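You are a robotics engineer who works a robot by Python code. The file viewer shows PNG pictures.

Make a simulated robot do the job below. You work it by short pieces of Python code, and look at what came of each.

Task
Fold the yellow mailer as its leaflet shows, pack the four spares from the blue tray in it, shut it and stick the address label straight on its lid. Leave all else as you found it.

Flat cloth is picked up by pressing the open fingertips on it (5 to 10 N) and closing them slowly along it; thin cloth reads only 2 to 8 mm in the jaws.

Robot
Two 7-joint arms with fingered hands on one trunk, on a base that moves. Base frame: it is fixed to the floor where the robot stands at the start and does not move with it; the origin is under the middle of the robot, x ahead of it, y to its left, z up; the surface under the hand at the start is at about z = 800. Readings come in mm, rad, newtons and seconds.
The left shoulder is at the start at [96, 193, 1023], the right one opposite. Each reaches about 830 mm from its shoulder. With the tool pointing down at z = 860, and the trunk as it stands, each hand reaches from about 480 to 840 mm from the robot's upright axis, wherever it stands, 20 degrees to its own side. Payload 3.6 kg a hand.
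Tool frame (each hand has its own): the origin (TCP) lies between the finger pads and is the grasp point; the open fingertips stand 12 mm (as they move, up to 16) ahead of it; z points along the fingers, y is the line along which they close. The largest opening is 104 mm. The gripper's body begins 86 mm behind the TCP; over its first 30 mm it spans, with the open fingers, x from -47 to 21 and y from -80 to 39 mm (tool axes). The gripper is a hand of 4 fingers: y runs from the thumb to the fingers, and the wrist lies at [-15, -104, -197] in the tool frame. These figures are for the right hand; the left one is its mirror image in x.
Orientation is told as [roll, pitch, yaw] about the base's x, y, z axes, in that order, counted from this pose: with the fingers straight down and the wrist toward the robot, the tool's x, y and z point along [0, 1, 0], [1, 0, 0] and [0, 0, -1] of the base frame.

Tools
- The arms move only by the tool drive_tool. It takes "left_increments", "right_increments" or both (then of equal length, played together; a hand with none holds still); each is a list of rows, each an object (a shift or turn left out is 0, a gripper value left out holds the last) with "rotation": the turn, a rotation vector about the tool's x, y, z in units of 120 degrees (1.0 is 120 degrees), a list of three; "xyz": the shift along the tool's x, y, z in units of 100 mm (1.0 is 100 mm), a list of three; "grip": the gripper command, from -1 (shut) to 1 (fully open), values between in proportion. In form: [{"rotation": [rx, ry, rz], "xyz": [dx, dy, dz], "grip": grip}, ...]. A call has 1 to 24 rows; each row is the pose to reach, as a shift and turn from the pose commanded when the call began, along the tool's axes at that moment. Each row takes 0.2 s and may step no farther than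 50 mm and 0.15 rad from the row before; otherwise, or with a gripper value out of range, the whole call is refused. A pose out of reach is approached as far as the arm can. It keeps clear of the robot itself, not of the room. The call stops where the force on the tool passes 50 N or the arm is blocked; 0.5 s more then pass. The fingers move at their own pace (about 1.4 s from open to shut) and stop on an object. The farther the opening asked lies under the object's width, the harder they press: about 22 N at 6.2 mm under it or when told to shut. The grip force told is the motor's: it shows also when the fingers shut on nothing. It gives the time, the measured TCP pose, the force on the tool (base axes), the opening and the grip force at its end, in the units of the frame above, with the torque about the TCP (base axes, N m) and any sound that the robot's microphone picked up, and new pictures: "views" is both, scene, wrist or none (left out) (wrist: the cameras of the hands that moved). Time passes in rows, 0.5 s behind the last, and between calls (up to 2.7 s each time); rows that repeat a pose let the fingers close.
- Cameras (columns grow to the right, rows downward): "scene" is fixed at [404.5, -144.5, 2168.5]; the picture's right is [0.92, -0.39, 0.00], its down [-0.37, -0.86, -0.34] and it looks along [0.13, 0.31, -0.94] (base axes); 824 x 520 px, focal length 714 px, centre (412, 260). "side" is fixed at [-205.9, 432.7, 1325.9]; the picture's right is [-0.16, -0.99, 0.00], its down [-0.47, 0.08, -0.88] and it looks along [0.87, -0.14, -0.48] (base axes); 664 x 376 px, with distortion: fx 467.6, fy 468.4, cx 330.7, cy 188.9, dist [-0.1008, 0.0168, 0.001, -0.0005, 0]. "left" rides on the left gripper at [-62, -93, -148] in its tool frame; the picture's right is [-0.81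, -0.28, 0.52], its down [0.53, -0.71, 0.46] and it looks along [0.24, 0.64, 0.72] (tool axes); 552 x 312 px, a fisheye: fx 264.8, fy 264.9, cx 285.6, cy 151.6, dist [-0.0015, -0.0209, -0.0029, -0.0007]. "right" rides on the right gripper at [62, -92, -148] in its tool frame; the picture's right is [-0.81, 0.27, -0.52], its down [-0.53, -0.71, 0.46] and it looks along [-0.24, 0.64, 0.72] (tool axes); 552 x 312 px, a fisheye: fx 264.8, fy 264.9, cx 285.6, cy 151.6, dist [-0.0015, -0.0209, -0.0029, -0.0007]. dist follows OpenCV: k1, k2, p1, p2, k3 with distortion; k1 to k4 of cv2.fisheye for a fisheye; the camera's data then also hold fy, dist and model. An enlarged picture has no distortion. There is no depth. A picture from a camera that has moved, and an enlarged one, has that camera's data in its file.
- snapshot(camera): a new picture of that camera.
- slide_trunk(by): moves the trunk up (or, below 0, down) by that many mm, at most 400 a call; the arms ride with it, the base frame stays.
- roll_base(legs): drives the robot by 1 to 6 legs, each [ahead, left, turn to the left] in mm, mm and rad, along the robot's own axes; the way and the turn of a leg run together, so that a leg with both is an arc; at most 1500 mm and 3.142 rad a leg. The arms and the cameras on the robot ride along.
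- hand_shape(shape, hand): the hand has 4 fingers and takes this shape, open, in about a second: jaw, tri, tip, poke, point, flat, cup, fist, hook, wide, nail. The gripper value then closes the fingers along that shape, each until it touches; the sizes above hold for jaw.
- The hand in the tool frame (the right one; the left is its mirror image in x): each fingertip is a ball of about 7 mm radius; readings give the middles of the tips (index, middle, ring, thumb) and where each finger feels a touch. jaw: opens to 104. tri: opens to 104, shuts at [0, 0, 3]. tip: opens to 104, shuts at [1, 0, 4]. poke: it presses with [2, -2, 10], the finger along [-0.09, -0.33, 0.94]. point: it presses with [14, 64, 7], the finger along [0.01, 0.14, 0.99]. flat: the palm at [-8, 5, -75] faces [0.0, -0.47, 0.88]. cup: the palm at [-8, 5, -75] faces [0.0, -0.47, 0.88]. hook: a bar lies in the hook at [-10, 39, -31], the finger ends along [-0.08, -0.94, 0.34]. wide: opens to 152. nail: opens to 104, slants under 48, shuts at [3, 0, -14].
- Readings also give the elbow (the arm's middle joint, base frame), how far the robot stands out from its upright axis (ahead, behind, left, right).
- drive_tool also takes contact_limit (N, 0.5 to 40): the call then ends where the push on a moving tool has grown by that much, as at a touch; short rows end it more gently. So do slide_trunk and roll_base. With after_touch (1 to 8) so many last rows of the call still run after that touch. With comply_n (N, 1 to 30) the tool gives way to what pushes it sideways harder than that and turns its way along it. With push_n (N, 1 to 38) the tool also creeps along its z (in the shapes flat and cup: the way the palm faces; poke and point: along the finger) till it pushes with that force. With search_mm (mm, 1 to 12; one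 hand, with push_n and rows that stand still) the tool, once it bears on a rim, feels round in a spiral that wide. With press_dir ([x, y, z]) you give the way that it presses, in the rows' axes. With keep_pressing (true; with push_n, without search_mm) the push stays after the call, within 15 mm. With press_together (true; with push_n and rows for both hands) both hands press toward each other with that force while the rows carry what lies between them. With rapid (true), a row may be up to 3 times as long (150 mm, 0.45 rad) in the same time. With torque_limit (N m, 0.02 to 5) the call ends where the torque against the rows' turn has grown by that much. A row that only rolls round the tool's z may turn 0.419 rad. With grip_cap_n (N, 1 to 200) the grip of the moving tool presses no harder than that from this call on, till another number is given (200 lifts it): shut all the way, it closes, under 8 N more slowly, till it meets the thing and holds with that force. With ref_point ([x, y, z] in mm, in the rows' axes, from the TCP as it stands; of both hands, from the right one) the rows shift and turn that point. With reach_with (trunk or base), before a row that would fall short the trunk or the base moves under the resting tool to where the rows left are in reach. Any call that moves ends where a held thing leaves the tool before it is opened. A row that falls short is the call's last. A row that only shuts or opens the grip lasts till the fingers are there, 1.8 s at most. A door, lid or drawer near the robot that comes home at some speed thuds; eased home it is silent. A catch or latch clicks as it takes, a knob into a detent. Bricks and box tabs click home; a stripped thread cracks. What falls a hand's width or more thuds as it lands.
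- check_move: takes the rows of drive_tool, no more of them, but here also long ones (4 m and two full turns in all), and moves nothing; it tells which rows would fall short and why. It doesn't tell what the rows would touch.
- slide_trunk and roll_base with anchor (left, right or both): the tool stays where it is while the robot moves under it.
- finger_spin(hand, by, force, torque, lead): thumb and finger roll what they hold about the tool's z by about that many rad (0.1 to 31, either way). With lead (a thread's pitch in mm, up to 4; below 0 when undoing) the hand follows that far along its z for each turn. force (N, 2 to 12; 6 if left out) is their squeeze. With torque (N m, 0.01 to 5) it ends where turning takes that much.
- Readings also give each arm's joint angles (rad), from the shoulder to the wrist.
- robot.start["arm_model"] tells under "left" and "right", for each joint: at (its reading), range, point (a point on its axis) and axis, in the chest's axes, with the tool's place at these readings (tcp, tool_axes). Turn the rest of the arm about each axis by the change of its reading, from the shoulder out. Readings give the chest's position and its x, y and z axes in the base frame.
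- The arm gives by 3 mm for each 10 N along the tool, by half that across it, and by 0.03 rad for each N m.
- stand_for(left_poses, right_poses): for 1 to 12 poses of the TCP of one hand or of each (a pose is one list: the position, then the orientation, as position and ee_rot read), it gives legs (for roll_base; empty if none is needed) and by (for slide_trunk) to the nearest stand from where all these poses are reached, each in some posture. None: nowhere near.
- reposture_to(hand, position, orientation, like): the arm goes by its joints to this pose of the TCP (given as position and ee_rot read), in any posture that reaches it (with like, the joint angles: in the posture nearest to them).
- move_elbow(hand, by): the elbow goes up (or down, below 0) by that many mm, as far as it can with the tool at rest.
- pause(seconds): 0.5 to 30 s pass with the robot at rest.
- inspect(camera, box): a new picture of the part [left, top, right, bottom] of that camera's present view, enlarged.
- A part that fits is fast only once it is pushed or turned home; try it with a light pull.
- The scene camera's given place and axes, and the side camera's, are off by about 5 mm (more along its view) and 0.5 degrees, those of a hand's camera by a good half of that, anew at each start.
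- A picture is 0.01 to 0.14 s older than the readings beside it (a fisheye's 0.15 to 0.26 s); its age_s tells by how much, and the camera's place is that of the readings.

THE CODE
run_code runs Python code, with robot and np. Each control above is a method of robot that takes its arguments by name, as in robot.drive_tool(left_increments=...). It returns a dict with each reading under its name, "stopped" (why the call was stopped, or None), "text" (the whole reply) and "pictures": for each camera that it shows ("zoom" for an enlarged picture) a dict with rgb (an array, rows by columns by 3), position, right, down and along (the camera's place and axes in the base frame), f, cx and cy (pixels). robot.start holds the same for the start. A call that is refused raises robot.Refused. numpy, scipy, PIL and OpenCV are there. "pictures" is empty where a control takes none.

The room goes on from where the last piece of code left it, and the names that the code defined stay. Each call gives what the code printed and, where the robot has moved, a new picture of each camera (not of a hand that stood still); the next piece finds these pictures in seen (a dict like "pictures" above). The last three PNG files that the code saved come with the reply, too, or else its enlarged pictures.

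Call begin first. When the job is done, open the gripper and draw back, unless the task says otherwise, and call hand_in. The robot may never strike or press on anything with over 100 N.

Request:
begin()

```text
The code runs in /workdir/runs/start0.
t: 0.0
left_position: [388.8, 431.7, 999.5]
left_ee_rot: [0.0, -0.001, 0.0]
left_contact_force: [0.3, -1.2, 0.4]
left_wrist_torque: [-0.01, -0.01, -0.02]
left_opening: 103.5
left_gripper_force: 0.1
left_shape: jaw
left_fingertips: [[-5.7, 57.6, 3.1], [10.6, 58.6, 4.3], [27.5, 60.3, 0.8], [-0.2, -59.1, 2.1]]
left_joint angles: [0.48, 1.353, 1.011, 2.051, 1.524, -1.81, 0.3]
left_elbow: [103.2, 501.6, 979.2]
right_position: [604.1, 49.8, 1033.3]
right_ee_rot: [-0.001, 0.0, -0.001]
right_contact_force: [-0.4, 1.6, -0.2]
right_wrist_torque: [-0.02, -0.01, -0.01]
right_opening: 103.7
right_gripper_force: 0.0
right_shape: jaw
right_fingertips: [[5.8, 58.1, 3.5], [-10.8, 59.4, 3.8], [-28.7, 58.3, -0.7], [0.3, -58.7, 2.1]]
right_joint angles: [2.599, 0.169, -1.435, 1.339, -1.84, 1.599, -1.993]
right_elbow: [382.5, -219.4, 1144.6]
trunk travel left (down, up): [-250.0, 286.0]
robot x, y, heading: [-2.9, -3.4, 0.004]
stands out: [679.0, 292.0, 565.0, 283.0]
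chest position: [80.3, 0.6, 1034.6]
chest axes: [[0.8012, 0.0, -0.5984], [0.0, 1.0, 0.0], [0.5984, 0.0, 0.8012]]
at 0 s; pictures: scene, right, left, side
```

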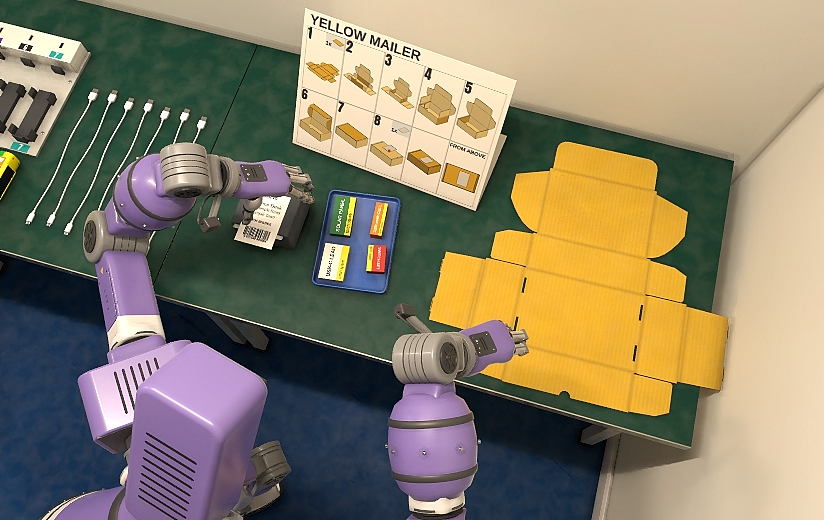

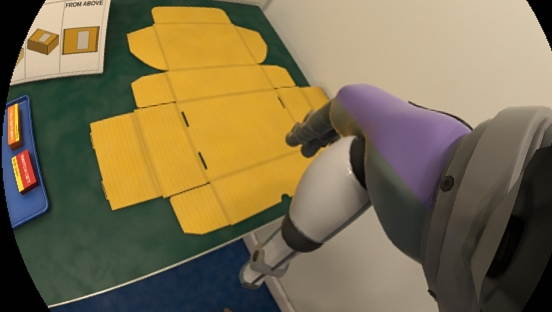

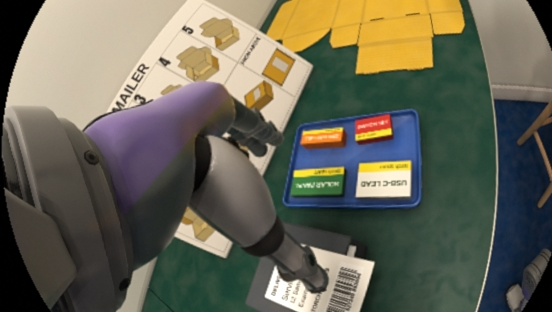

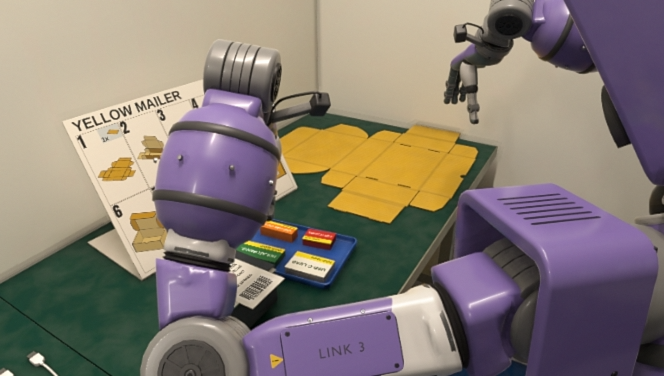

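```python
from PIL import Image
import cv2, time
def save(p, name):
    Image.fromarray(p['rgb'] if isinstance(p,dict) else p).save(name)
r=robot.inspect(camera='scene', box=[290,10,410,120]); save(r['pictures']['zoom'],'a.png')
r=robot.inspect(camera='scene', box=[390,45,520,160]); save(r['pictures']['zoom'],'b.png')
r=robot.inspect(camera='scene', box=[290,80,490,210]); save(r['pictures']['zoom'],'c.png')
print(r['text'])
print(robot.start.keys())
```

```text
4.00 times; it has an f, cx and cy of its own
dict_keys(['stopped', 'text', 't', 'left_position', 'left_ee_rot', 'left_contact_force', 'left_wrist_torque', 'left_opening', 'left_gripper_force', 'left_shape', 'left_fingertips', 'left_joint angles', 'left_elbow', 'right_position', 'right_ee_rot', 'right_contact_force', 'right_wrist_torque', 'right_opening', 'right_gripper_force', 'right_shape', 'right_fingertips', 'right_joint angles', 'right_elbow', 'trunk travel left (down, up)', 'robot x, y, heading', 'stands out', 'chest position', 'chest axes', 'pictures', 'arm_model'])
at 0 s; pictures: a.png, b.png, c.png
```

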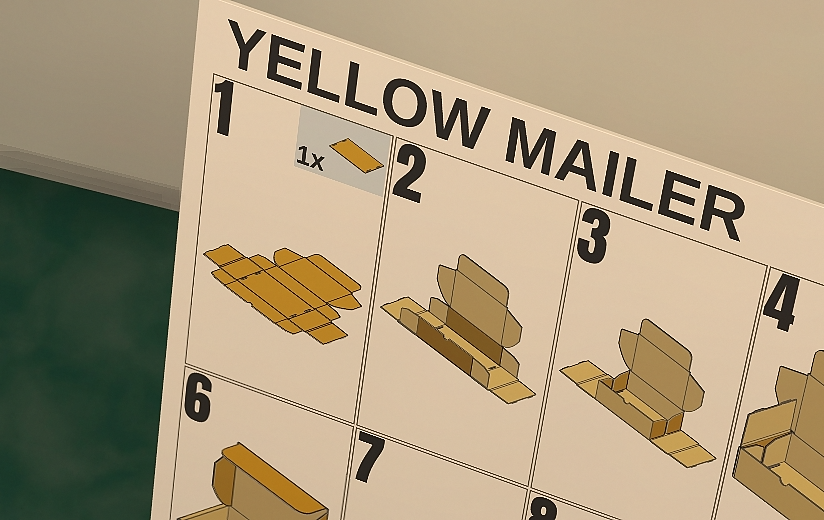

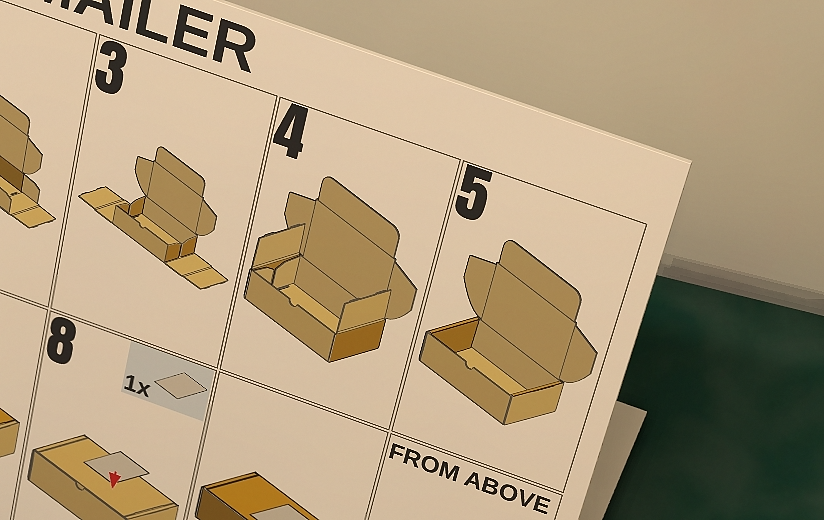

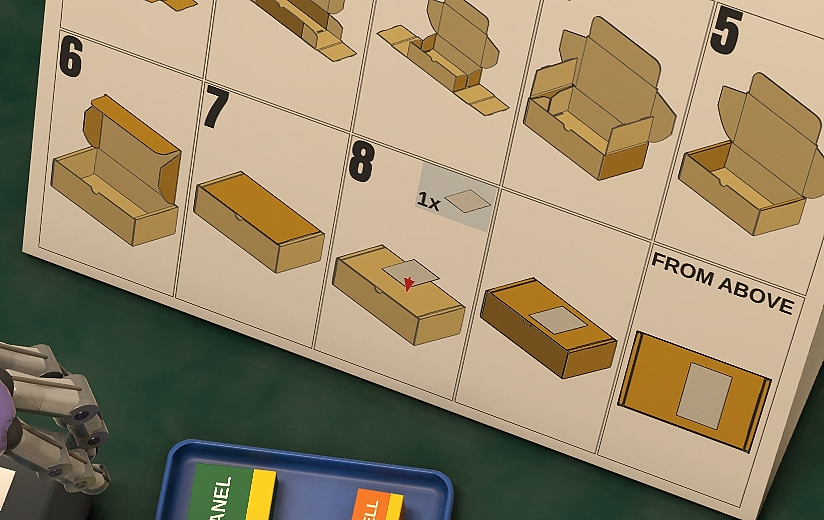

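```python
r=robot.inspect(camera='scene', box=[335,50,425,115]); save(r['pictures']['zoom'],'a.png')
r=robot.inspect(camera='scene', box=[410,75,500,145]); save(r['pictures']['zoom'],'b.png')
r=robot.inspect(camera='scene', box=[400,130,490,200]); save(r['pictures']['zoom'],'c.png')
print(r['text'])
```

```text
7.43 times; it has an f, cx and cy of its own
at 0 s; pictures: a.png, b.png, c.png
```

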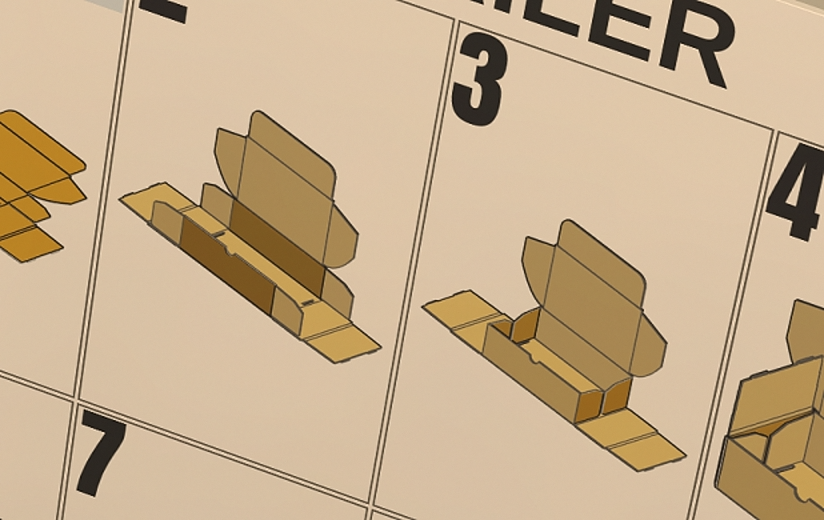

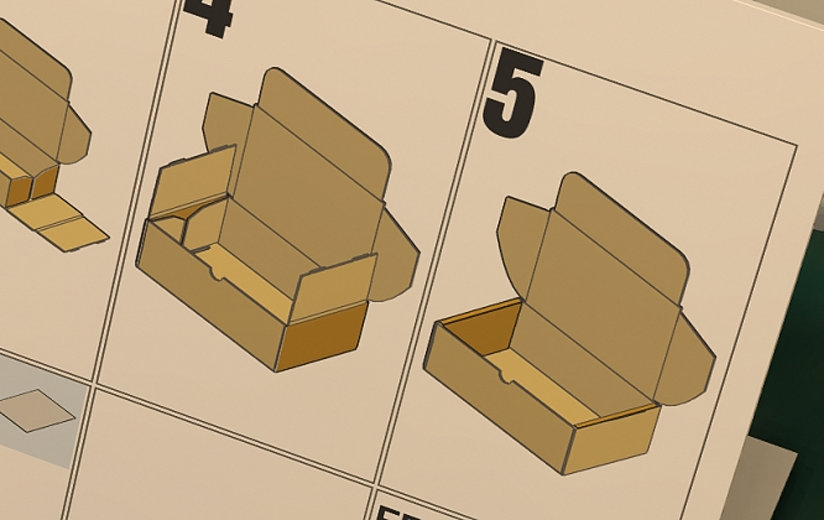

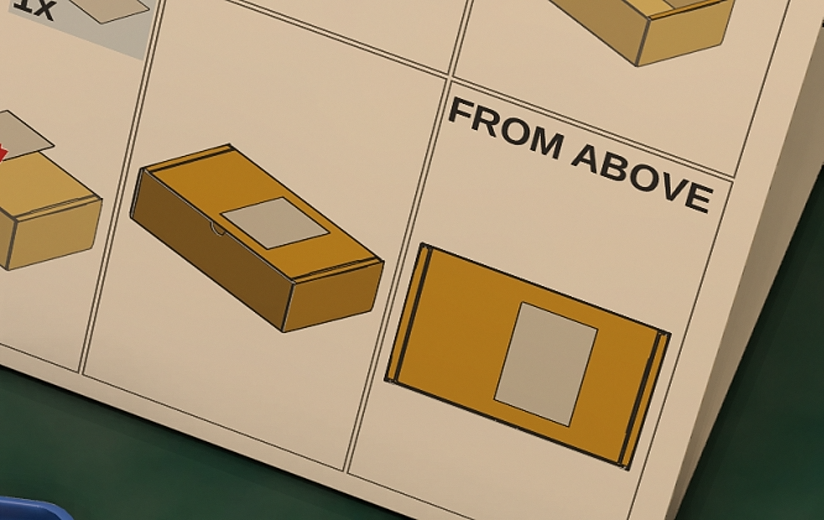

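```python
r=robot.inspect(camera='scene', box=[420,130,740,430]); save(r['pictures']['zoom'],'a.png'); z0=r['pictures']['zoom']
r=robot.inspect(camera='scene', box=[220,170,420,300]); save(r['pictures']['zoom'],'b.png')
r=robot.inspect(camera='scene', box=[290,95,380,160]); save(r['pictures']['zoom'],'c.png')
print(r['text'])
print({k:v for k,v in z0.items() if k!='rgb'})
print({k:v for k,v in robot.start['pictures']['left'].items() if k!='rgb'})
print(robot.start['arm_model'])
```

```text
8.00 times; it has an f, cx and cy of its own
{'position': array([ 404.5, -144.5, 2168.5]), 'right': array([ 0.9194, -0.3934,  0.    ]), 'down': array([-0.3699, -0.8644, -0.3407]), 'along': array([ 0.134 ,  0.3132, -0.9402]), 'f': 1238.2, 'cx': 120.8, 'cy': 225.3, 'age_s': 0.038}
{'position': array([ 297.9,  370.2, 1148.7]), 'right': array([-0.2749, -0.8106, -0.5172]), 'down': array([-0.7127,  0.5328, -0.4563]), 'along': array([ 0.6454,  0.2432, -0.7241]), 'f': 264.8, 'cx': 285.6, 'cy': 151.6, 'fy': 264.9, 'dist': array([-0.0015, -0.0209, -0.0029, -0.0007]), 'model': 'fisheye', 'age_s': 0.2}
{'left': {'at': [0.47997, 1.35246, 1.01124, 2.05041, 1.52385, -1.80956, 0.30037], 'range': [[-1.15192, 2.96706], [-0.40143, 2.56563], [-2.56563, 2.56563], [0.03491, 2.51327], [-2.86234, 2.86234], [-2.00713, 2.00713], [-3.00197, 3.00197]], 'point': [[20.0, 124.6, 0.0], [20.0, 192.6, 0.0], [29.4, 284.0, -18.0], [53.8, 502.6, -31.4], [60.6, 503.8, 65.0], [66.9, 447.5, 252.5], [119.7, 447.5, 237.1]], 'axis': [[0.0, -1.0, 0.0], [0.887, 0.0, 0.4618], [-0.1001, -0.9762, 0.1922], [0.991, -0.115, -0.0682], [-0.0325, 0.2875, -0.9572], [-0.083, -0.9552, -0.2841], [-0.9601, 0.0002, 0.2797]], 'slides': [False, False, False, False, False, False, False], 'tcp': [268.7, 432.4, 156.9], 'tool_axes': [[0.0003, 1.0,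 0.0001], [0.8012, -0.0003, 0.5985], [0.5985, -0.0001, -0.8012]]}, 'right': {'at': [2.59949, 0.16877, -1.43518, 1.33814, -1.83975, 1.59837, -1.99317], 'range': [[-1.15192, 2.96706], [-0.40143, 2.56563], [-2.56563, 2.56563], [0.03491, 2.51327], [-2.86234, 2.86234], [-2.00713, 2.00713], [-3.00197, 3.00197]], 'point': [[20.0, -124.6, 0.0], [20.0, -192.6, 0.0], [67.6, -208.3, 79.0], [177.8, -216.5, 269.7], [200.6, -143.9, 329.2], [217.9, 34.7, 407.8], [270.7, 34.7, 392.4]], 'axis': [[0.0, -1.0, 0.0], [0.8566, 0.0, -0.5159], [0.5086, -0.168, 0.8445], [-0.8605, -0.1332, 0.4918], [0.0882, 0.9117, 0.4013], [-0.2551, 0.4101, -0.8756], [0.9601, 0.0, -0.2797]], 'slides': [False, False, False, False, False, False, False], 'tcp': [419.6, 49.7, 312.3], 'tool_axes': [[0.0, 1.0, 0.0002], [0.8011, -0.0002, 0.5985], [0.5985, 0.0002, -0.8011]]}}
at 0 s; pictures: a.png, b.png, c.png
```

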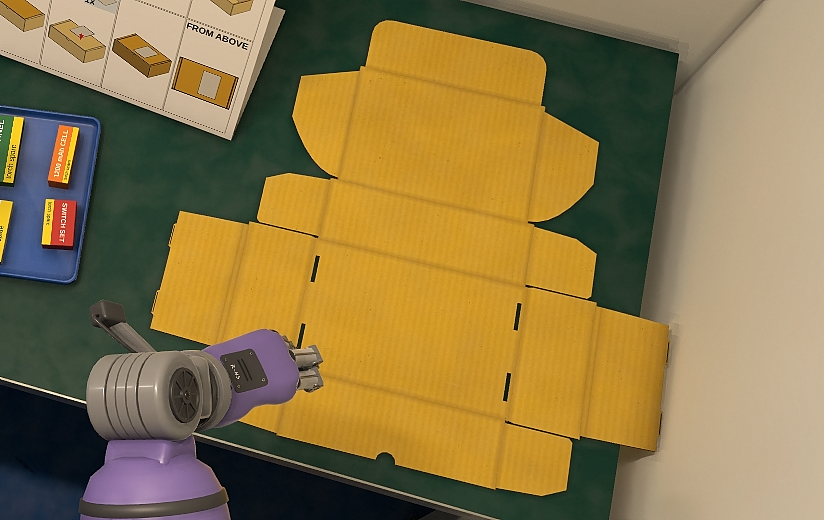

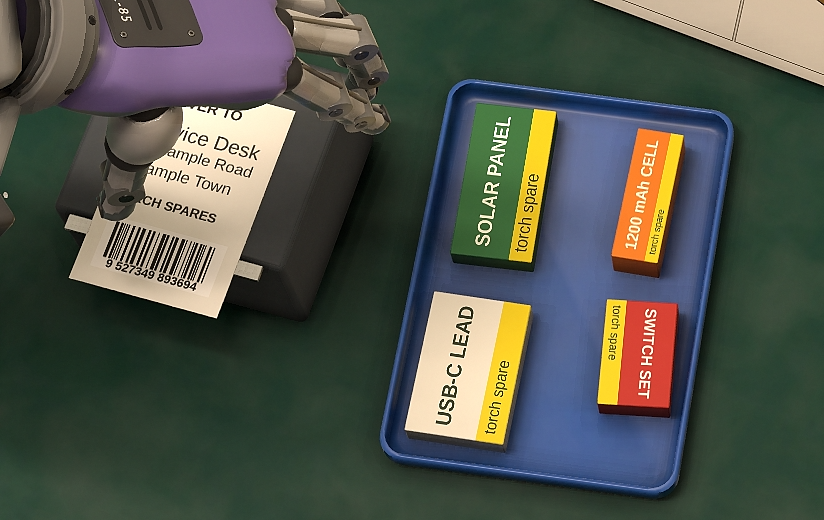

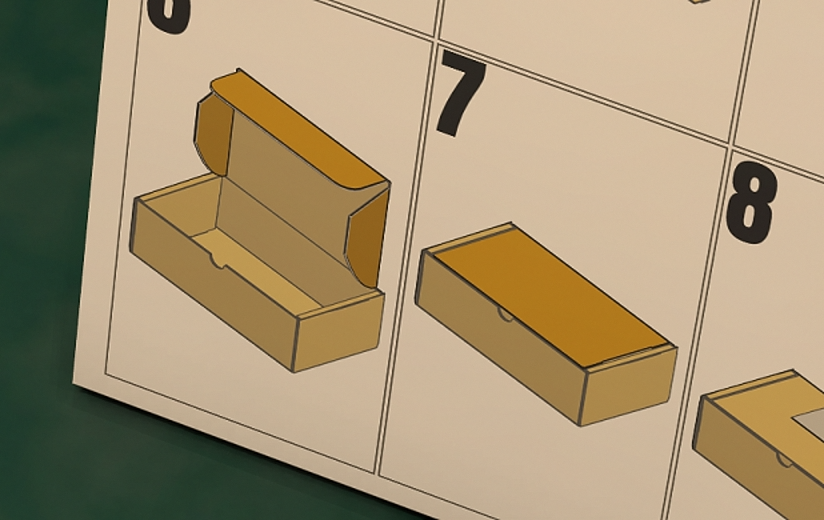

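```python
from scipy.spatial.transform import Rotation as Rot
np.set_printoptions(precision=1, suppress=True, linewidth=160)
def ray(p,u,v):
    f=p['f']; fy=p.get('fy',f)
    if 'dist' in p and p.get('dist') is not None:
        K=np.array([[f,0,p['cx']],[0,fy,p['cy']],[0,0,1.]])
        pt=np.array([[[u,v]]],float)
        if p.get('model')=='fisheye':
            x,y=cv2.fisheye.undistortPoints(pt,K,np.array(p['dist'],float))[0,0]
        else:
            x,y=cv2.undistortPoints(pt,K,np.array(p['dist'],float))[0,0]
    else:
        x=(u-p['cx'])/f; y=(v-p['cy'])/fy
    d=np.array(p['along'])+x*np.array(p['right'])+y*np.array(p['down'])
    return np.array(p['position'],float), d/np.linalg.norm(d)
def onz(p,u,v,z=800):
    o,d=ray(p,u,v); return o+d*(z-o[2])/d[2]
def proj(p,P):
    P=np.atleast_2d(np.array(P,float))-np.array(p['position'])
    c=np.stack([P@np.array(p['right']),P@np.array(p['down']),P@np.array(p['along'])],1)
    f=p['f']; fy=p.get('fy',f)
    if p.get('dist') is not None and p.get('model')=='fisheye':
        r=np.hypot(c[:,0],c[:,1]); th=np.arctan2(r,c[:,2]); k=p['dist']
        td=th*(1+k[0]*th**2+k[1]*th**4+k[2]*th**6+k[3]*th**8)
        s=td/np.maximum(r,1e-9)
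        return np.stack([p['cx']+f*s*c[:,0],p['cy']+fy*s*c[:,1]],1)
    if p.get('dist') is not None:
        K=np.array([[f,0,p['cx']],[0,fy,p['cy']],[0,0,1.]])
        return cv2.projectPoints(c,np.zeros(3),np.zeros(3),K,np.array(p['dist'],float))[0][:,0]
    return np.stack([p['cx']+f*c[:,0]/c[:,2],p['cy']+fy*c[:,1]/c[:,2]],1)
def tri(obs):
    A=np.zeros((3,3)); b=np.zeros(3)
    rs=[ray(*o) for o in obs]
    for o,d in rs:
        M=np.eye(3)-np.outer(d,d); A+=M; b+=M@o
    X=np.linalg.solve(A,b)
    return X,[np.linalg.norm(np.cross(X-o,d)) for o,d in rs]
S0=robot.start['pictures']['scene']
for n,(u,v) in dict(tfl=(0,250),tfm=(260,323),tfr=(692,447),tbr=(735,153),tbl=(257,44),leafL=(293,142),leafR=(476,211),leafR2=(506,136),trayFL=(312,283),trayFR=(387,294),trayBR=(401,197),trayBL=(329,190)).items():
    print(n,onz(S0,u,v))
for n,(u,v) in dict(baseBL=(319,237),baseBR=(525,287),baseFR=(505,423),lidL0=(337,179),lidR0=(529,223),lidL1=(361,68),lidR1=(545,107),fwR=(495,488),fwL=(277,434),sLend1=(180,211),sLend0=(151,328),sRend1=(669,325),sRend0=(657,451),tuckL=(385,20),tuckR=(535,52)).items():
    print(n,onz(z0,u,v,802))
r=robot.inspect(camera='scene', box=[620,270,750,420]); save(r['pictures']['zoom'],'a.png')
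r=robot.inspect(camera='side', box=[270,100,510,240]); save(r['pictures']['zoom'],'b.png'); zs=r['pictures']['zoom']
r=robot.inspect(camera='right', box=[80,0,340,240]); save(r['pictures']['zoom'],'c.png'); zr=r['pictures']['zoom']
```

```text
tfl [-167.7  663.4  800. ]
tfm [271.5 307.8 800. ]
tfr [ 933. -234.  800.]
tbr [1335.9  263.   800. ]
tbl [480.3 934.3 800. ]
leafL [469.4 663.  800. ]
leafR [765.3 358.9 800. ]
leafR2 [900.3 494.6 800. ]
trayFL [395.  345.3 800. ]
trayFR [525.  264.5 800. ]
trayBR [633.7 450.2 800. ]
trayBL [500.2 525.  800. ]
baseBL [806.7 206.1 802. ]
baseBR [998.   57.8 802. ]
baseFR [899.4 -71.5 802. ]
lidL0 [858.8 263.4 802. ]
lidR0 [1041.2  124.7  802. ]
lidL1 [952.  383.7 802. ]
lidR1 [1133.7  248.5  802. ]
fwR [ 854.4 -129.8  802. ]
fwL [661.5  17.  802. ]
sLend1 [670.5 299.7 802. ]
sLend0 [581.9 182.7 802. ]
sRend1 [1126.5  -46.5  802. ]
sRend0 [1038.1 -164.6  802. ]
tuckL [1009.9  431.6  802. ]
tuckR [1159.8  318.8  802. ]
at 0 s; pictures: a.png, b.png, c.png
```

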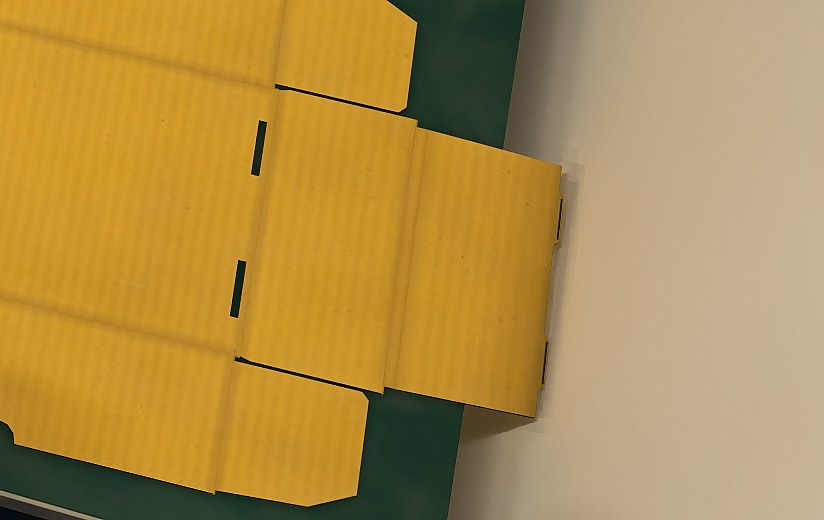

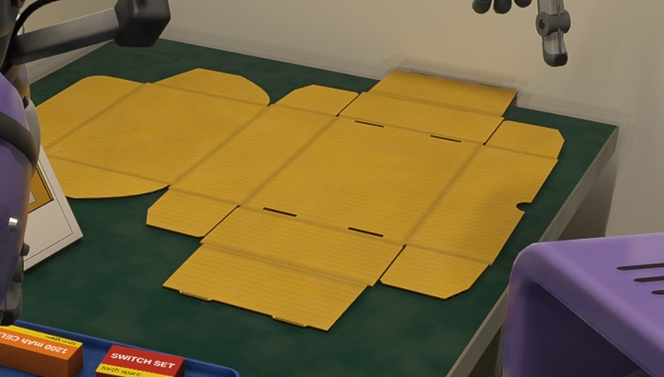

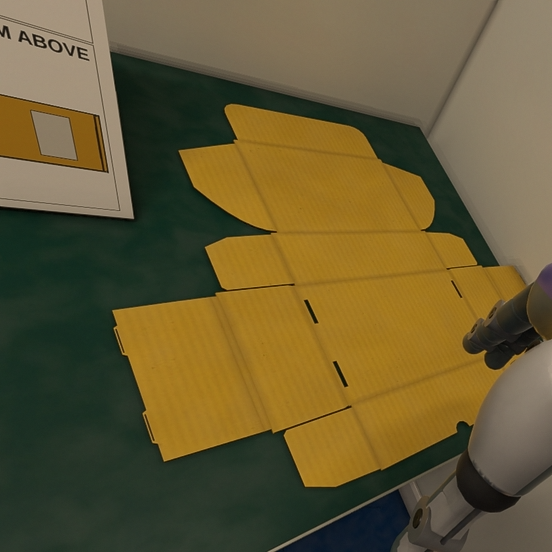

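```python
ang=np.radians(-39.2)
O=np.array([933.,-234.,800.]); U=np.array([np.cos(ang),np.sin(ang),0]); V=np.array([-np.sin(ang),np.cos(ang),0]); Z=np.array([0,0,1.])
RT=np.stack([U,V,Z],1)
def W(p): return O+np.array(p,float)@RT.T   # table->world
def T(p): return (np.array(p,float)-O)@RT
def rect(p,u0,u1,v0,v1,z=3,s=1.5,grid=50):
    w=int((u1-u0)*s); h=int((v1-v0)*s)
    uu,vv=np.meshgrid(u0+(np.arange(w)+.5)/s, v1-(np.arange(h)+.5)/s)
    P=W(np.stack([uu.ravel(),vv.ravel(),np.full(uu.size,z)],1))
    q=proj(p,P).astype(np.float32)
    im=cv2.remap(p['rgb'],q[:,0].reshape(h,w),q[:,1].reshape(h,w),cv2.INTER_CUBIC)
    if grid:
        for a in range(int(np.ceil(u0/grid))*grid,int(u1),grid):
            x=int((a-u0)*s); cv2.line(im,(x,0),(x,8),(255,255,255),1); cv2.putText(im,str(a),(x-14,20),0,0.35,(255,255,255),1)
            for b in range(int(np.ceil(v0/grid))*grid,int(v1),grid):
                cv2.drawMarker(im,(x,int((v1-b)*s)),(0,255,255),cv2.MARKER_CROSS,5,1)
        for b in range(int(np.ceil(v0/grid))*grid,int(v1),grid):
            y=int((v1-b)*s); cv2.line(im,(0,y),(8,y),(255,255,255),1); cv2.putText(im,str(b),(10,y+4),0,0.35,(255,255,255),1)
    return im
save(rect(z0,-600,60,-20,660,s=1.6),'a.png')
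save(rect(S0,-1300,200,-800,700,z=0,s=0.6,grid=100),'b.png')
print(T([0,0,800]))
print(tri([(z0,180,211),(zs,163,287),(zr,112,310)]), tri([(z0,151,328),(zs,330,331),(zr,165,461)]))
print(tri([(z0,669,325),(zs,395,70)]),tri([(z0,657,451),(zs,517,89)]))
print(tri([(z0,679,53),(zr,419,126)]),tri([(S0,692,447),(zs,617,126)]))
```

```text
[-870.9 -408.3    0. ]
(array([669.6, 300.4, 801.6]), [np.float64(1.117905882736521), np.float64(2.129867419527079), np.float64(2.3683910526860497)]) (array([580.7, 183.3, 802.5]), [np.float64(1.3995198406815226), np.float64(3.149688216994529), np.float64(3.564435741941383)])
(array([1125.3,  -48.8,  801.3]), [np.float64(2.7211497643470226), np.float64(2.721149764346879)]) (array([1036.5, -165.5,  803.9]), [np.float64(1.1379214225056928), np.float64(1.1379214225057173)])
(array([1329.3,  250.6,  792.3]), [np.float64(0.3173349587900915), np.float64(0.3173349587901605)]) (array([ 932.9, -235.5,  797.5]), [np.float64(1.72096312862138), np.float64(1.7209631286215639)])
at 0 s; pictures: a.png, b.png
```

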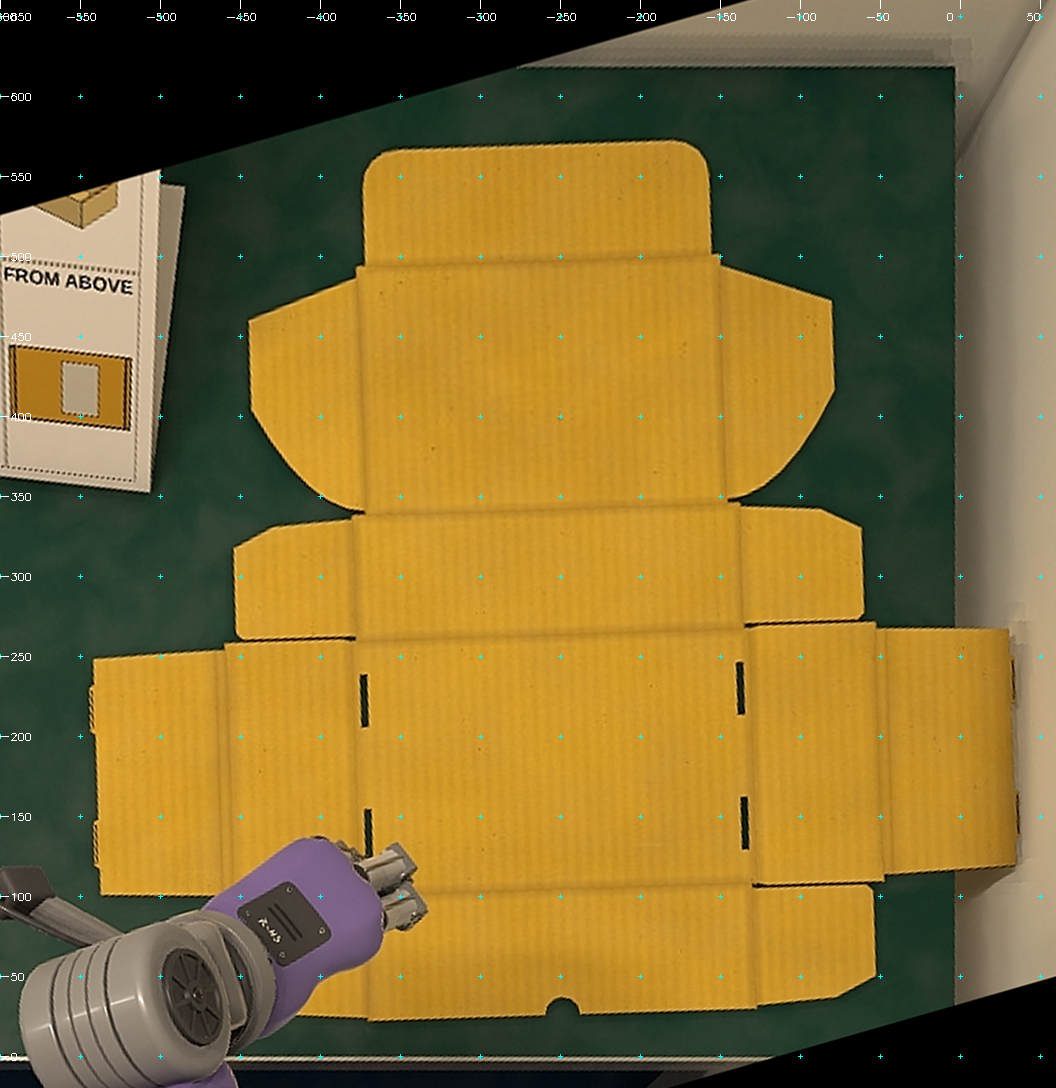

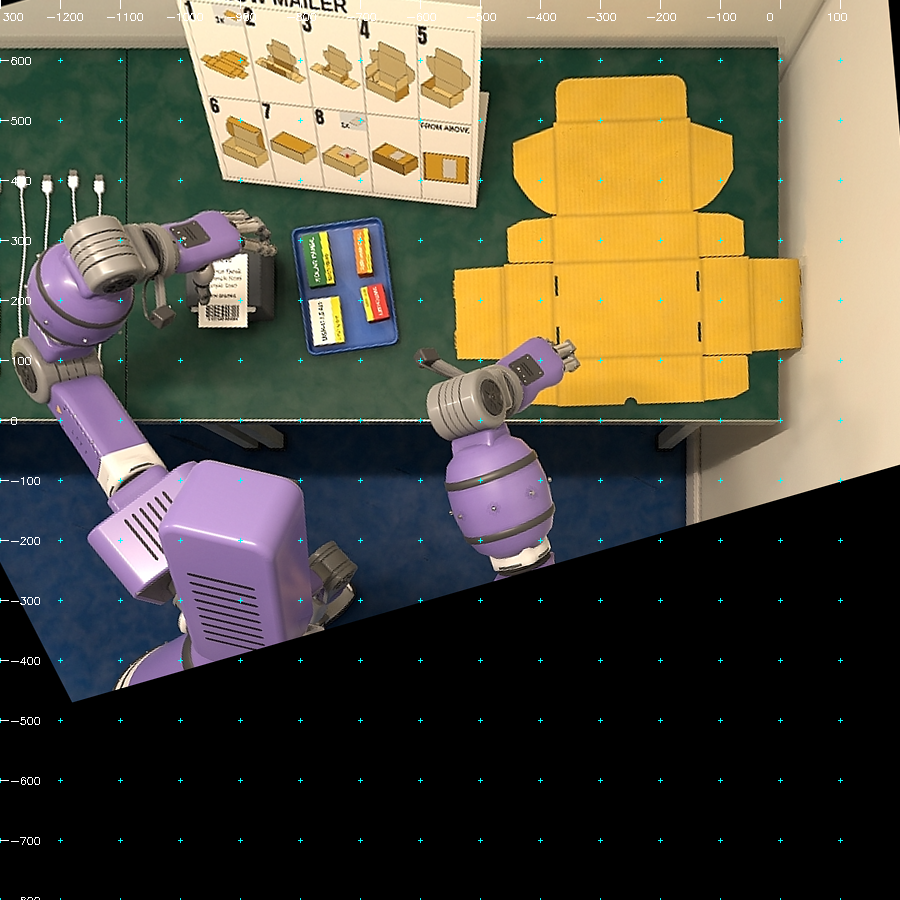

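```python
lib=r'''
R0=np.array([[0,1,0],[1,0,0],[0,0,-1.]]).T
ST={'last':robot.start}
def upd(r):
    if 'left_position' in r: ST['last']=r
    return r
def pose(h,r=None):
    r=r or ST['last']
    return T(r[h+'_position']), RT.T@Rot.from_euler('xyz',r[h+'_ee_rot']).as_matrix()@R0
def nrm(a): a=np.array(a,float); return a/np.linalg.norm(a)
def mkR(z,y):
    z=nrm(z); y=np.array(y,float); y=nrm(y-z*(y@z)); return np.stack([np.cross(y,z),y,z],1)
def rot(ax,deg): return Rot.from_rotvec(nrm(ax)*np.radians(deg)).as_matrix()
EX,EY,EZ=np.eye(3)
RD=mkR([0,0,-1],[0,1,0])
def Rd(yaw=0,pitch=0,roll=0):
    # fingers down, wrist toward -v; pitch>0 lifts the fingers forward; roll about v; yaw to the left
    return rot(EZ,yaw)@rot(EX,pitch)@rot(EY,roll)@RD
def eul(R): return Rot.from_matrix(RT@R@R0.T).as_euler('xyz')
def tips(h,r=None):
    r=r or ST['last']; p,R=pose(h,r); return p+np.array(r[h+'_fingertips'])@R.T
def force(h,r=None):
    r=r or ST['last']; return np.array(r[h+'_contact_force'])@RT
def show(hs=('left','right'),r=None):
    r=r or ST['last']
    if isinstance(hs,str): hs=[hs]
    if r.get('stopped'): print('STOPPED:',r['stopped'])
    for h in hs:
        p,R=pose(h,r)
        print(h[0].upper(),'p',p,'z',np.round(R[:,2],2).tolist(),'y',np.round(R[:,1],2).tolist(),'F',force(h,r),'open',r[h+'_opening'],'gf',r[h+'_gripper_force'],'elb',T(r[h+'_elbow']).round(0))
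    for l in r['text'].split('\n'):
        if any(k in l for k in ('touch','sound','heard','short','click','thud')): print('  >',l)
def dense(starts,paths,step,rstep):
    hs=list(paths); n=len(paths[hs[0]]); out={h:[] for h in hs}; cur={h:starts[h] for h in hs}
    for i in range(n):
        k=1
        for h in hs:
            w=paths[h][i]; p0,Ra=cur[h]
            k=max(k,int(np.ceil(np.linalg.norm(np.array(w[0])-p0)/step-1e-6)),int(np.ceil(Rot.from_matrix(Ra.T@w[1]).magnitude()/rstep-1e-6)))
        for h in hs:
            w=paths[h][i]; p0,Ra=cur[h]; rv=Rot.from_matrix(Ra.T@w[1]).as_rotvec()
            for j in range(1,k+1):
                out[h].append((p0+(np.array(w[0],float)-p0)*j/k,Ra@Rot.from_rotvec(rv*j/k).as_matrix(),w[2] if len(w)>2 else None))
            cur[h]=(np.array(w[0],float),w[1])
    return out
def torows(base,seq):
    p0,Ra=base; rows=[]
    for w in seq:
        d={'xyz':((np.array(w[0])-p0)@Ra/100).tolist(),'rotation':(Rot.from_matrix(Ra.T@w[1]).as_rotvec()/np.radians(120)).tolist()}
        if len(w)>2 and w[2] is not None: d['grip']=float(w[2])
        rows.append(d)
    return rows
def go(left=None,right=None,step=30,rstep=0.12,base=None,**kw):
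    paths={h:(w if isinstance(w,list) else [w]) for h,w in (('left',left),('right',right)) if w is not None}
    st={h:(base[h] if base and h in base else pose(h)) for h in paths}
    D=dense(st,paths,step,rstep); n=len(next(iter(D.values())))
    for i in range(0,n,24):
        a={h+'_increments':torows(st[h],D[h][i:i+24]) for h in D}
        r=upd(robot.drive_tool(**a,**kw))
        if r['stopped']: break
        st={h:D[h][min(i+24,n)-1][:2] for h in D}
    return r
def chk(left=None,right=None):
    paths={h:(w if isinstance(w,list) else [w]) for h,w in (('left',left),('right',right)) if w is not None}
    return robot.check_move(**{h+'_increments':torows(pose(h),paths[h]) for h in paths})['text']
def grip(h,g,**kw): return upd(robot.drive_tool(**{h+'_increments':[{'grip':float(g)}]},**kw))
def g_of(mm): return mm/52.-1
def shape(h,s): return upd(robot.hand_shape(shape=s,hand=h))
def repost(h,p,R,like=None):
    k={} if like is None else {'like':[float(x) for x in like]}
    return upd(robot.reposture_to(hand=h,position=W(p).tolist(),orientation=eul(R).tolist(),**k))
def snap(c): return robot.snapshot(camera=c)['pictures'][c]
def zoom(c,box): return robot.inspect(camera=c,box=[int(b) for b in box])['pictures']['zoom']
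SZ={'scene':(824,520),'side':(664,376),'left':(552,312),'right':(552,312)}
def look(c,P,rad=100,name=None):
    p=robot.start['pictures'][c] if c in('scene','side') else snap(c)
    q=proj(p,W(P))[0]; d=np.linalg.norm(W(P)-p['position']); r=p['f']*rad/d; w,h=SZ[c]
    a=w/h if c in ('scene','side') else 1
    z=zoom(c,[max(0,q[0]-r*a),max(0,q[1]-r),min(w,q[0]+r*a),min(h,q[1]+r)])
    if name: save(z,name)
    return z
def onT(p,u,v,z=0): return T(onz(p,u,v,800+z))
def triT(obs):
    X,e=tri(obs); return T(X),np.array(e)
'''
exec(lib); open('lib1.py','w').write(lib)
show()
p,R=pose('right')
r=go(right=(p+[0,0,-70],R)); show('right')
print(r['text'])
ims=[]
for s in ['jaw','nail','point','poke','flat','tip']:
    r=shape('right',s); print(s,r['right_fingertips'],r['right_opening'])
    z=look('side',pose('right')[0]+[0,0,50],110)
    ims.append(z['rgb'][:,120:540])
save(np.vstack([np.hstack(ims[:3]),np.hstack(ims[3:])]),'a.png')
```

```text
L p [-842.5  171.9  199.5] z [0.0, 0.0, -1.0] y [0.77, 0.63, 0.0] F [ 1.  -0.7  0.4] open 103.5 gf 0.1 elb [-1108.    46.   179.]
R p [-434.2   12.1  233.3] z [0.0, -0.0, -1.0] y [0.78, 0.63, -0.0] F [-1.3  1.  -0.2] open 103.7 gf 0.0 elb [-436. -337.  345.]
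R p [-432.9   11.1  165.6] z [0.0, -0.0, -1.0] y [0.78, 0.63, -0.0] F [-0.5 -0.7  0.7] open 103.6 gf 0.1 elb [-421. -336.  312.]
t: 1.1
left_position: [388.7, 431.8, 999.6]
left_ee_rot: [0.0, -0.001, 0.0]
left_contact_force: [0.6, -0.4, -0.8]
left_wrist_torque: [0.0, 0.01, 0.0]
left_opening: 103.5
left_gripper_force: 0.1
left_shape: jaw
left_fingertips: [[-5.7, 57.6, 3.1], [10.6, 58.6, 4.3], [27.5, 60.3, 0.8], [-0.2, -59.1, 2.1]]
left_joint angles: [0.48, 1.353, 1.011, 2.051, 1.524, -1.81, 0.3]
left_elbow: [103.2, 501.6, 979.2]
right_position: [604.5, 48.2, 965.6]
right_ee_rot: [-0.001, 0.0, -0.001]
right_contact_force: [-0.8, -0.2, 0.7]
right_wrist_torque: [0.01, 0.0, -0.06]
right_opening: 103.6
right_gripper_force: 0.1
right_shape: jaw
right_fingertips: [[5.8, 58.1, 3.5], [-10.8, 59.4, 3.8], [-28.7, 58.3, -0.7], [0.3, -58.7, 2.1]]
right_joint angles: [2.494, 0.218, -1.501, 1.48, -1.925, 1.529, -1.883]
right_elbow: [394.8, -228.2, 1111.6]
right joints allow a turn about the tool's z of: [1.222, -0.873]
trunk travel left (down, up): [-250.0, 286.0]
robot x, y, heading: [-2.9, -3.4, 0.004]
stands out: [680.0, 292.0, 565.0, 293.0]
chest position: [80.2, 0.6, 1034.6]
chest axes: [[0.8013, 0.0, -0.5983], [0.0, 1.0, 0.0], [0.5983, 0.0, 0.8013]]
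jaw [[5.8, 58.1, 3.5], [-10.8, 59.4, 3.8], [-28.7, 58.3, -0.7], [0.3, -58.7, 2.1]] 103.6
nail [[0.7, 58.6, 1.7], [-8.6, -2.5, -46.0], [-25.5, -6.3, -51.4], [0.3, -58.7, 2.1]] 97.8
point [[13.2, 61.8, 0.5], [-9.7, -8.3, -52.5], [-25.7, -9.3, -59.8], [17.7, 33.3, -26.9]] 0.1
poke [[2.4, -2.7, 1.9], [-8.6, -3.9, -41.2], [-25.5, -6.4, -51.6], [14.7, 2.5, -36.0]] 0.1
flat [[9.1, 90.6, -19.3], [-11.0, 100.5, -12.7], [-33.3, 91.7, -17.3], [42.8, 53.9, -45.0]] 0.1
tip [[0.4, 59.4, 2.0], [-9.2, -4.5, -42.3], [-25.5, -6.4, -51.8], [7.5, -53.6, 3.6]] 93.6
at 9 s; pictures: scene, right, side, a.png
```

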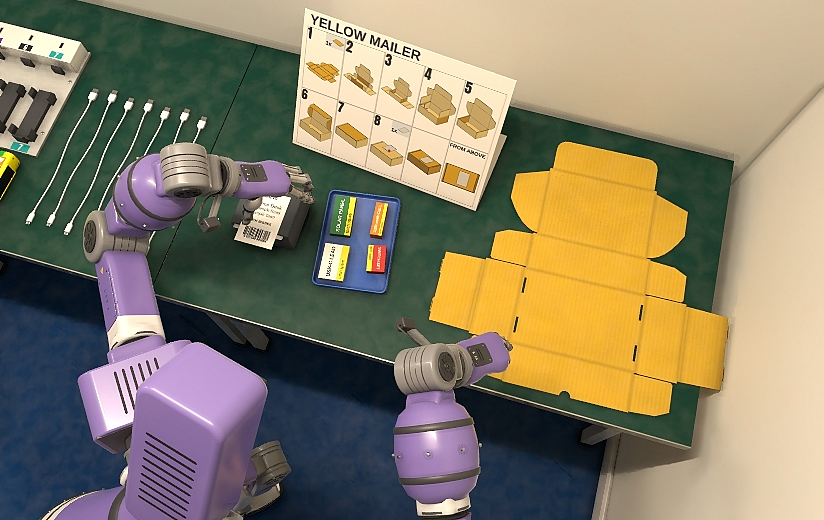

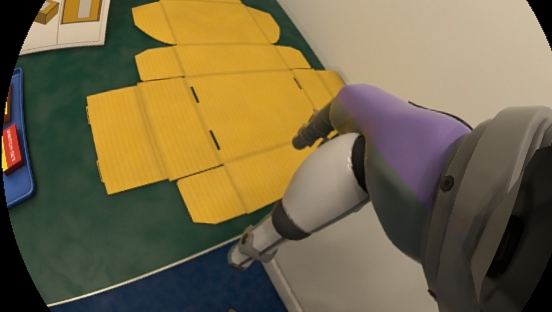

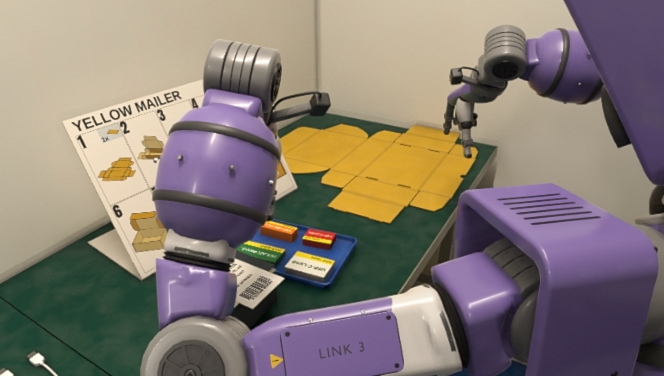

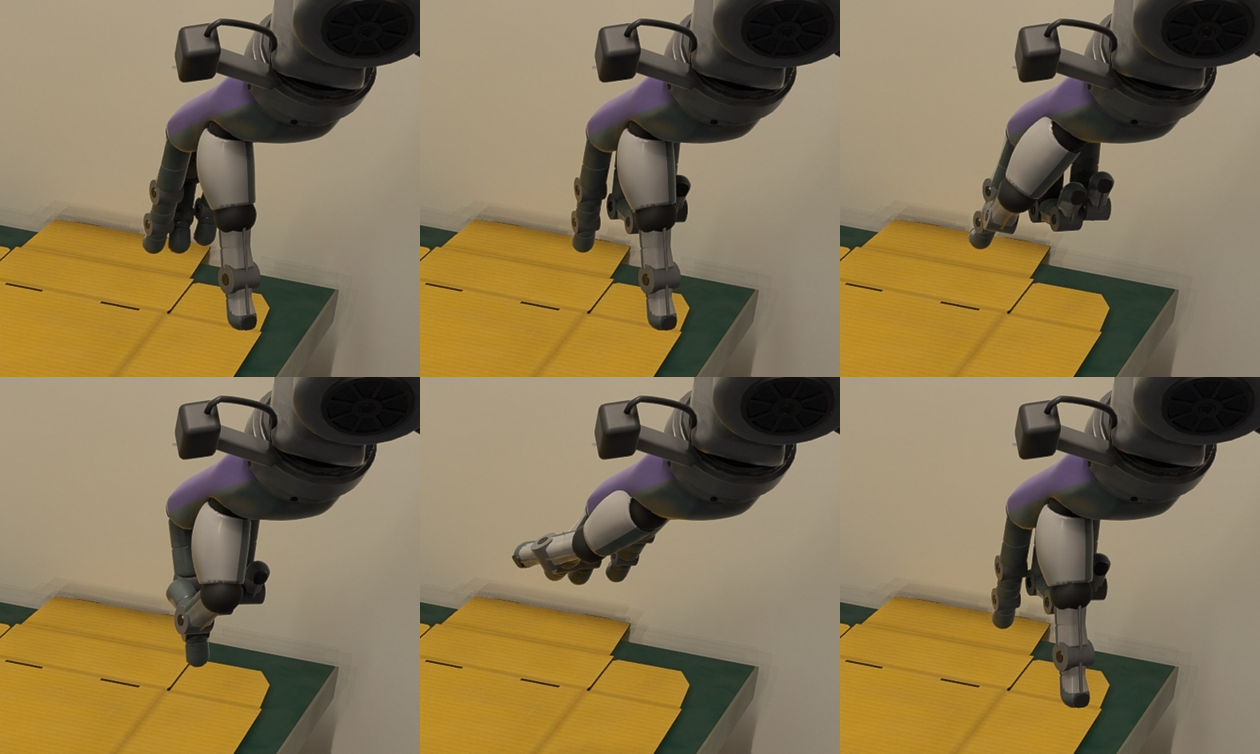

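```python
lib2=r'''
from scipy.optimize import least_squares
AM=robot.start['arm_model']
def chest(r=None):
    r=r or ST['last']; return T(r['chest position']), RT.T@np.array(r['chest axes']).T
def fk(h,q,ch=None):
    m=AM[h]; R=np.eye(3); t=np.zeros(3); pts=[]
    for i in range(7):
        a=nrm(m['axis'][i]); p=np.array(m['point'][i]); pts.append(R@p+t)
        Ri=Rot.from_rotvec(a*(q[i]-m['at'][i])).as_matrix()
        t=R@(p-Ri@p)+t; R=R@Ri
    c,C=ch or chest()
    return c+C@(R@np.array(m['tcp'])+t), C@R@np.array(m['tool_axes']).T, c+np.array(pts)@C.T
def joints(h): return np.array(ST['last'][h+'_joint angles'])
def ik(h,p,R,q0=None,ch=None,w=2.0):
    m=AM[h]; rg=np.array(m['range']); q0=joints(h) if q0 is None else np.array(q0)
    q0=np.clip(q0,rg[:,0]+0.031,rg[:,1]-0.031)
    def f(q):
        P,Q,_=fk(h,q,ch)
        return np.r_[P-p,200*Rot.from_matrix(Q@R.T).as_rotvec(),w*(q-q0)]
    s=least_squares(f,q0,bounds=(rg[:,0]+0.03,rg[:,1]-0.03),max_nfev=60)
    return s.x,np.linalg.norm(s.fun[:6])
def margin(h,q):
    rg=np.array(AM[h]['range']); return np.minimum(q-rg[:,0],rg[:,1]-q)
def iks(h,p,R,n=20,ch=None,seed=0):
    rg=np.array(AM[h]['range']); g=np.random.default_rng(seed); out=[]
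    for i in range(n):
        q,e=ik(h,np.array(p,float),R,joints(h) if i==0 else g.uniform(rg[:,0],rg[:,1]),ch,w=0.5)
        if e<2: out.append(q)
    return out
def stand():
    x,y,th=ST['last']['robot x, y, heading']; return T([x,y,800])[:2], np.degrees(th-ang)-90
def drive_to(u,v,hd,**kw):
    # hd: heading in degrees to the left of +v
    x,y,th=ST['last']['robot x, y, heading']; t=W([u,v,0])[:2]-[x,y]
    c,s=np.cos(th),np.sin(th); d=[c*t[0]+s*t[1],-s*t[0]+c*t[1]]; dth=np.radians(hd+90)+ang-th
    legs=[]
    if np.hypot(*d)>5: legs.append([float(d[0]),float(d[1]),0.])
    if abs(dth)>0.01: legs.append([0.,0.,float(dth)])
    return upd(robot.roll_base(legs=legs,**kw))
'''
exec(lib2); open('lib2.py','w').write(lib2)
for h in ('left','right'):
    P,Q,pts=fk(h,joints(h)); print(P-pose(h)[0], pts.round(0))
shape('right','jaw')
r=drive_to(-560,-520,-15); show(); print(stand())
```

```text
[-0.2  1.3  0. ] [[ -875.  -250.   223.]
 [ -918.  -198.   223.]
 [ -979.  -129.   203.]
 [-1108.    48.   177.]
 [-1060.    89.   251.]
 [ -933.   119.   397.]
 [ -907.   140.   353.]]
[-1.7  0.5 -0.6] [[-718. -444.  223.]
 [-675. -496.  223.]
 [-594. -456.  248.]
 [-420. -338.  311.]
 [-429. -244.  333.]
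 [-506.  -66.  363.]
 [-480.  -45.  319.]]
STOPPED: stopped in leg 1: the robot was blocked (the scanner: something stands in the base's way); the commanded pose is now the measured one
L p [-756.2  142.3  199.7] z [0.0, 0.0, -1.0] y [0.78, 0.63, 0.0] F [ 0.4 -0.2  0.1] open 103.5 gf 0.1 elb [-1024.    18.   179.]
R p [-347.6  -18.4  166.7] z [0.0, -0.0, -1.0] y [0.78, 0.63, 0.0] F [ 0.4 -0.3 -1. ] open 101.2 gf 0.0 elb [-335. -368.  311.]
(array([-785.3, -438.3]), np.float64(-50.742704220486914))
at 15 s; pictures: scene, right, left, side
```

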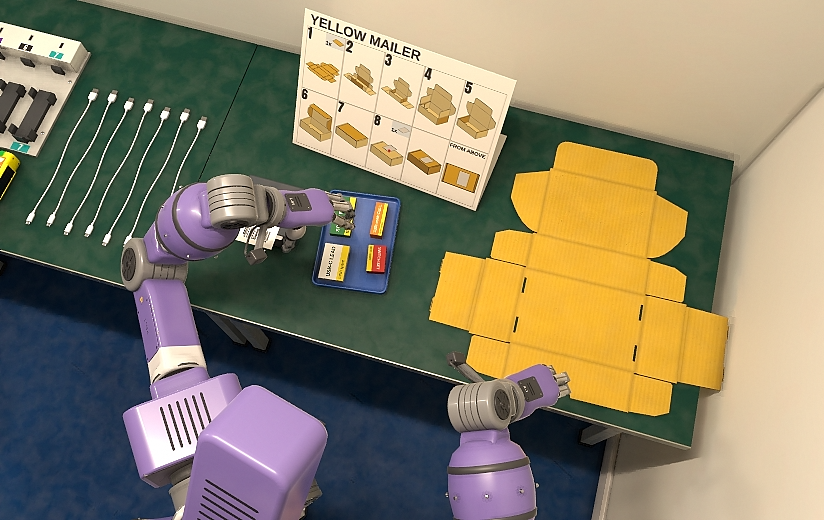

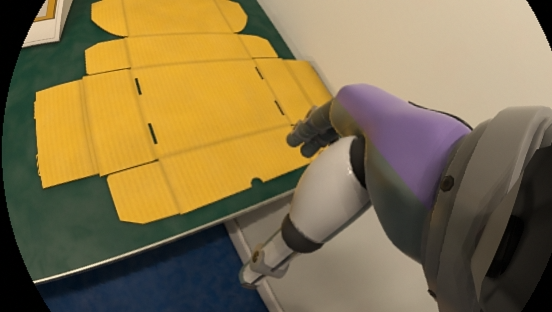

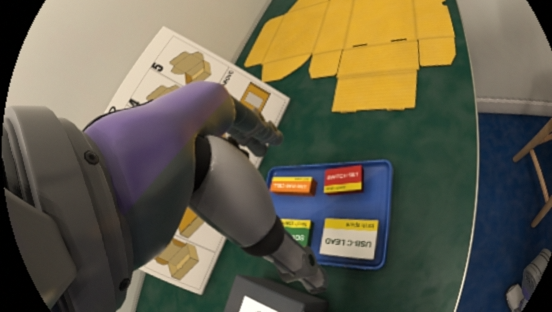

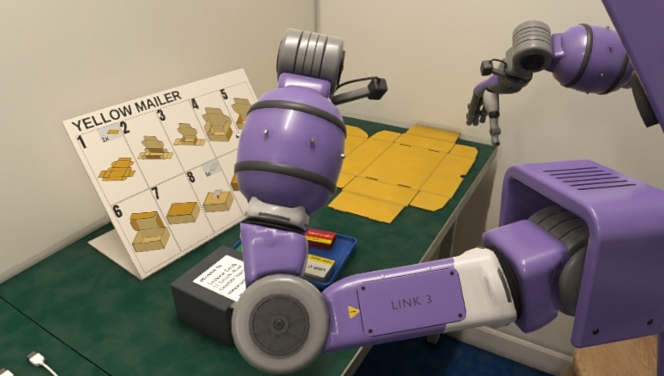

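```python
print(ST['last']['text'])
a=zoom('left',[440,60,552,312]); save(a,'a.png')
b=zoom('side',[520,280,664,376]); save(b,'b.png')
L=seen['left']; L0=robot.start['pictures']['left']
print(onT(L,515,160,-800),onT(L0,519,147,-800))
```

```text
t: 14.8
left_position: [436.9, 354.2, 999.7]
left_ee_rot: [0.0, -0.001, -0.002]
left_contact_force: [0.2, -0.4, 0.1]
left_wrist_torque: [0.03, 0.0, 0.03]
left_opening: 103.5
left_gripper_force: 0.1
left_shape: jaw
left_fingertips: [[-5.7, 57.6, 3.1], [10.6, 58.6, 4.3], [27.5, 60.3, 0.8], [-0.2, -59.1, 2.1]]
left_joint angles: [0.48, 1.353, 1.011, 2.051, 1.524, -1.81, 0.3]
left_elbow: [150.9, 426.7, 979.2]
right_position: [652.0, -28.6, 966.7]
right_ee_rot: [-0.001, 0.0, -0.002]
right_contact_force: [0.1, -0.5, -1.0]
right_wrist_torque: [0.01, -0.01, 0.0]
right_opening: 101.2
right_gripper_force: 0.0
right_shape: jaw
right_fingertips: [[4.9, 58.0, 1.8], [-10.8, 59.1, 3.7], [-27.4, 59.3, 0.4], [-1.1, -59.4, 1.9]]
right_joint angles: [2.494, 0.215, -1.499, 1.478, -1.923, 1.529, -1.885]
right_elbow: [440.8, -308.0, 1111.3]
trunk travel left (down, up): [-250.0, 286.0]
robot x, y, heading: [47.4, -77.3, 0.001]
stands out: [679.0, 292.0, 565.0, 292.0]
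chest position: [125.8, -76.2, 1034.4]
chest axes: [[0.8012, -0.0012, -0.5984], [0.0016, 1.0, 0.0], [0.5984, -0.0009, 0.8012]]
stops so far: 1
stopped in leg 1: the robot was blocked (the scanner: something stands in the base's way); the commanded pose is now the measured one
[-228.3 -279.5 -800. ] [-246.6 -275.8 -800. ]
at 15 s; pictures: a.png, b.png
```

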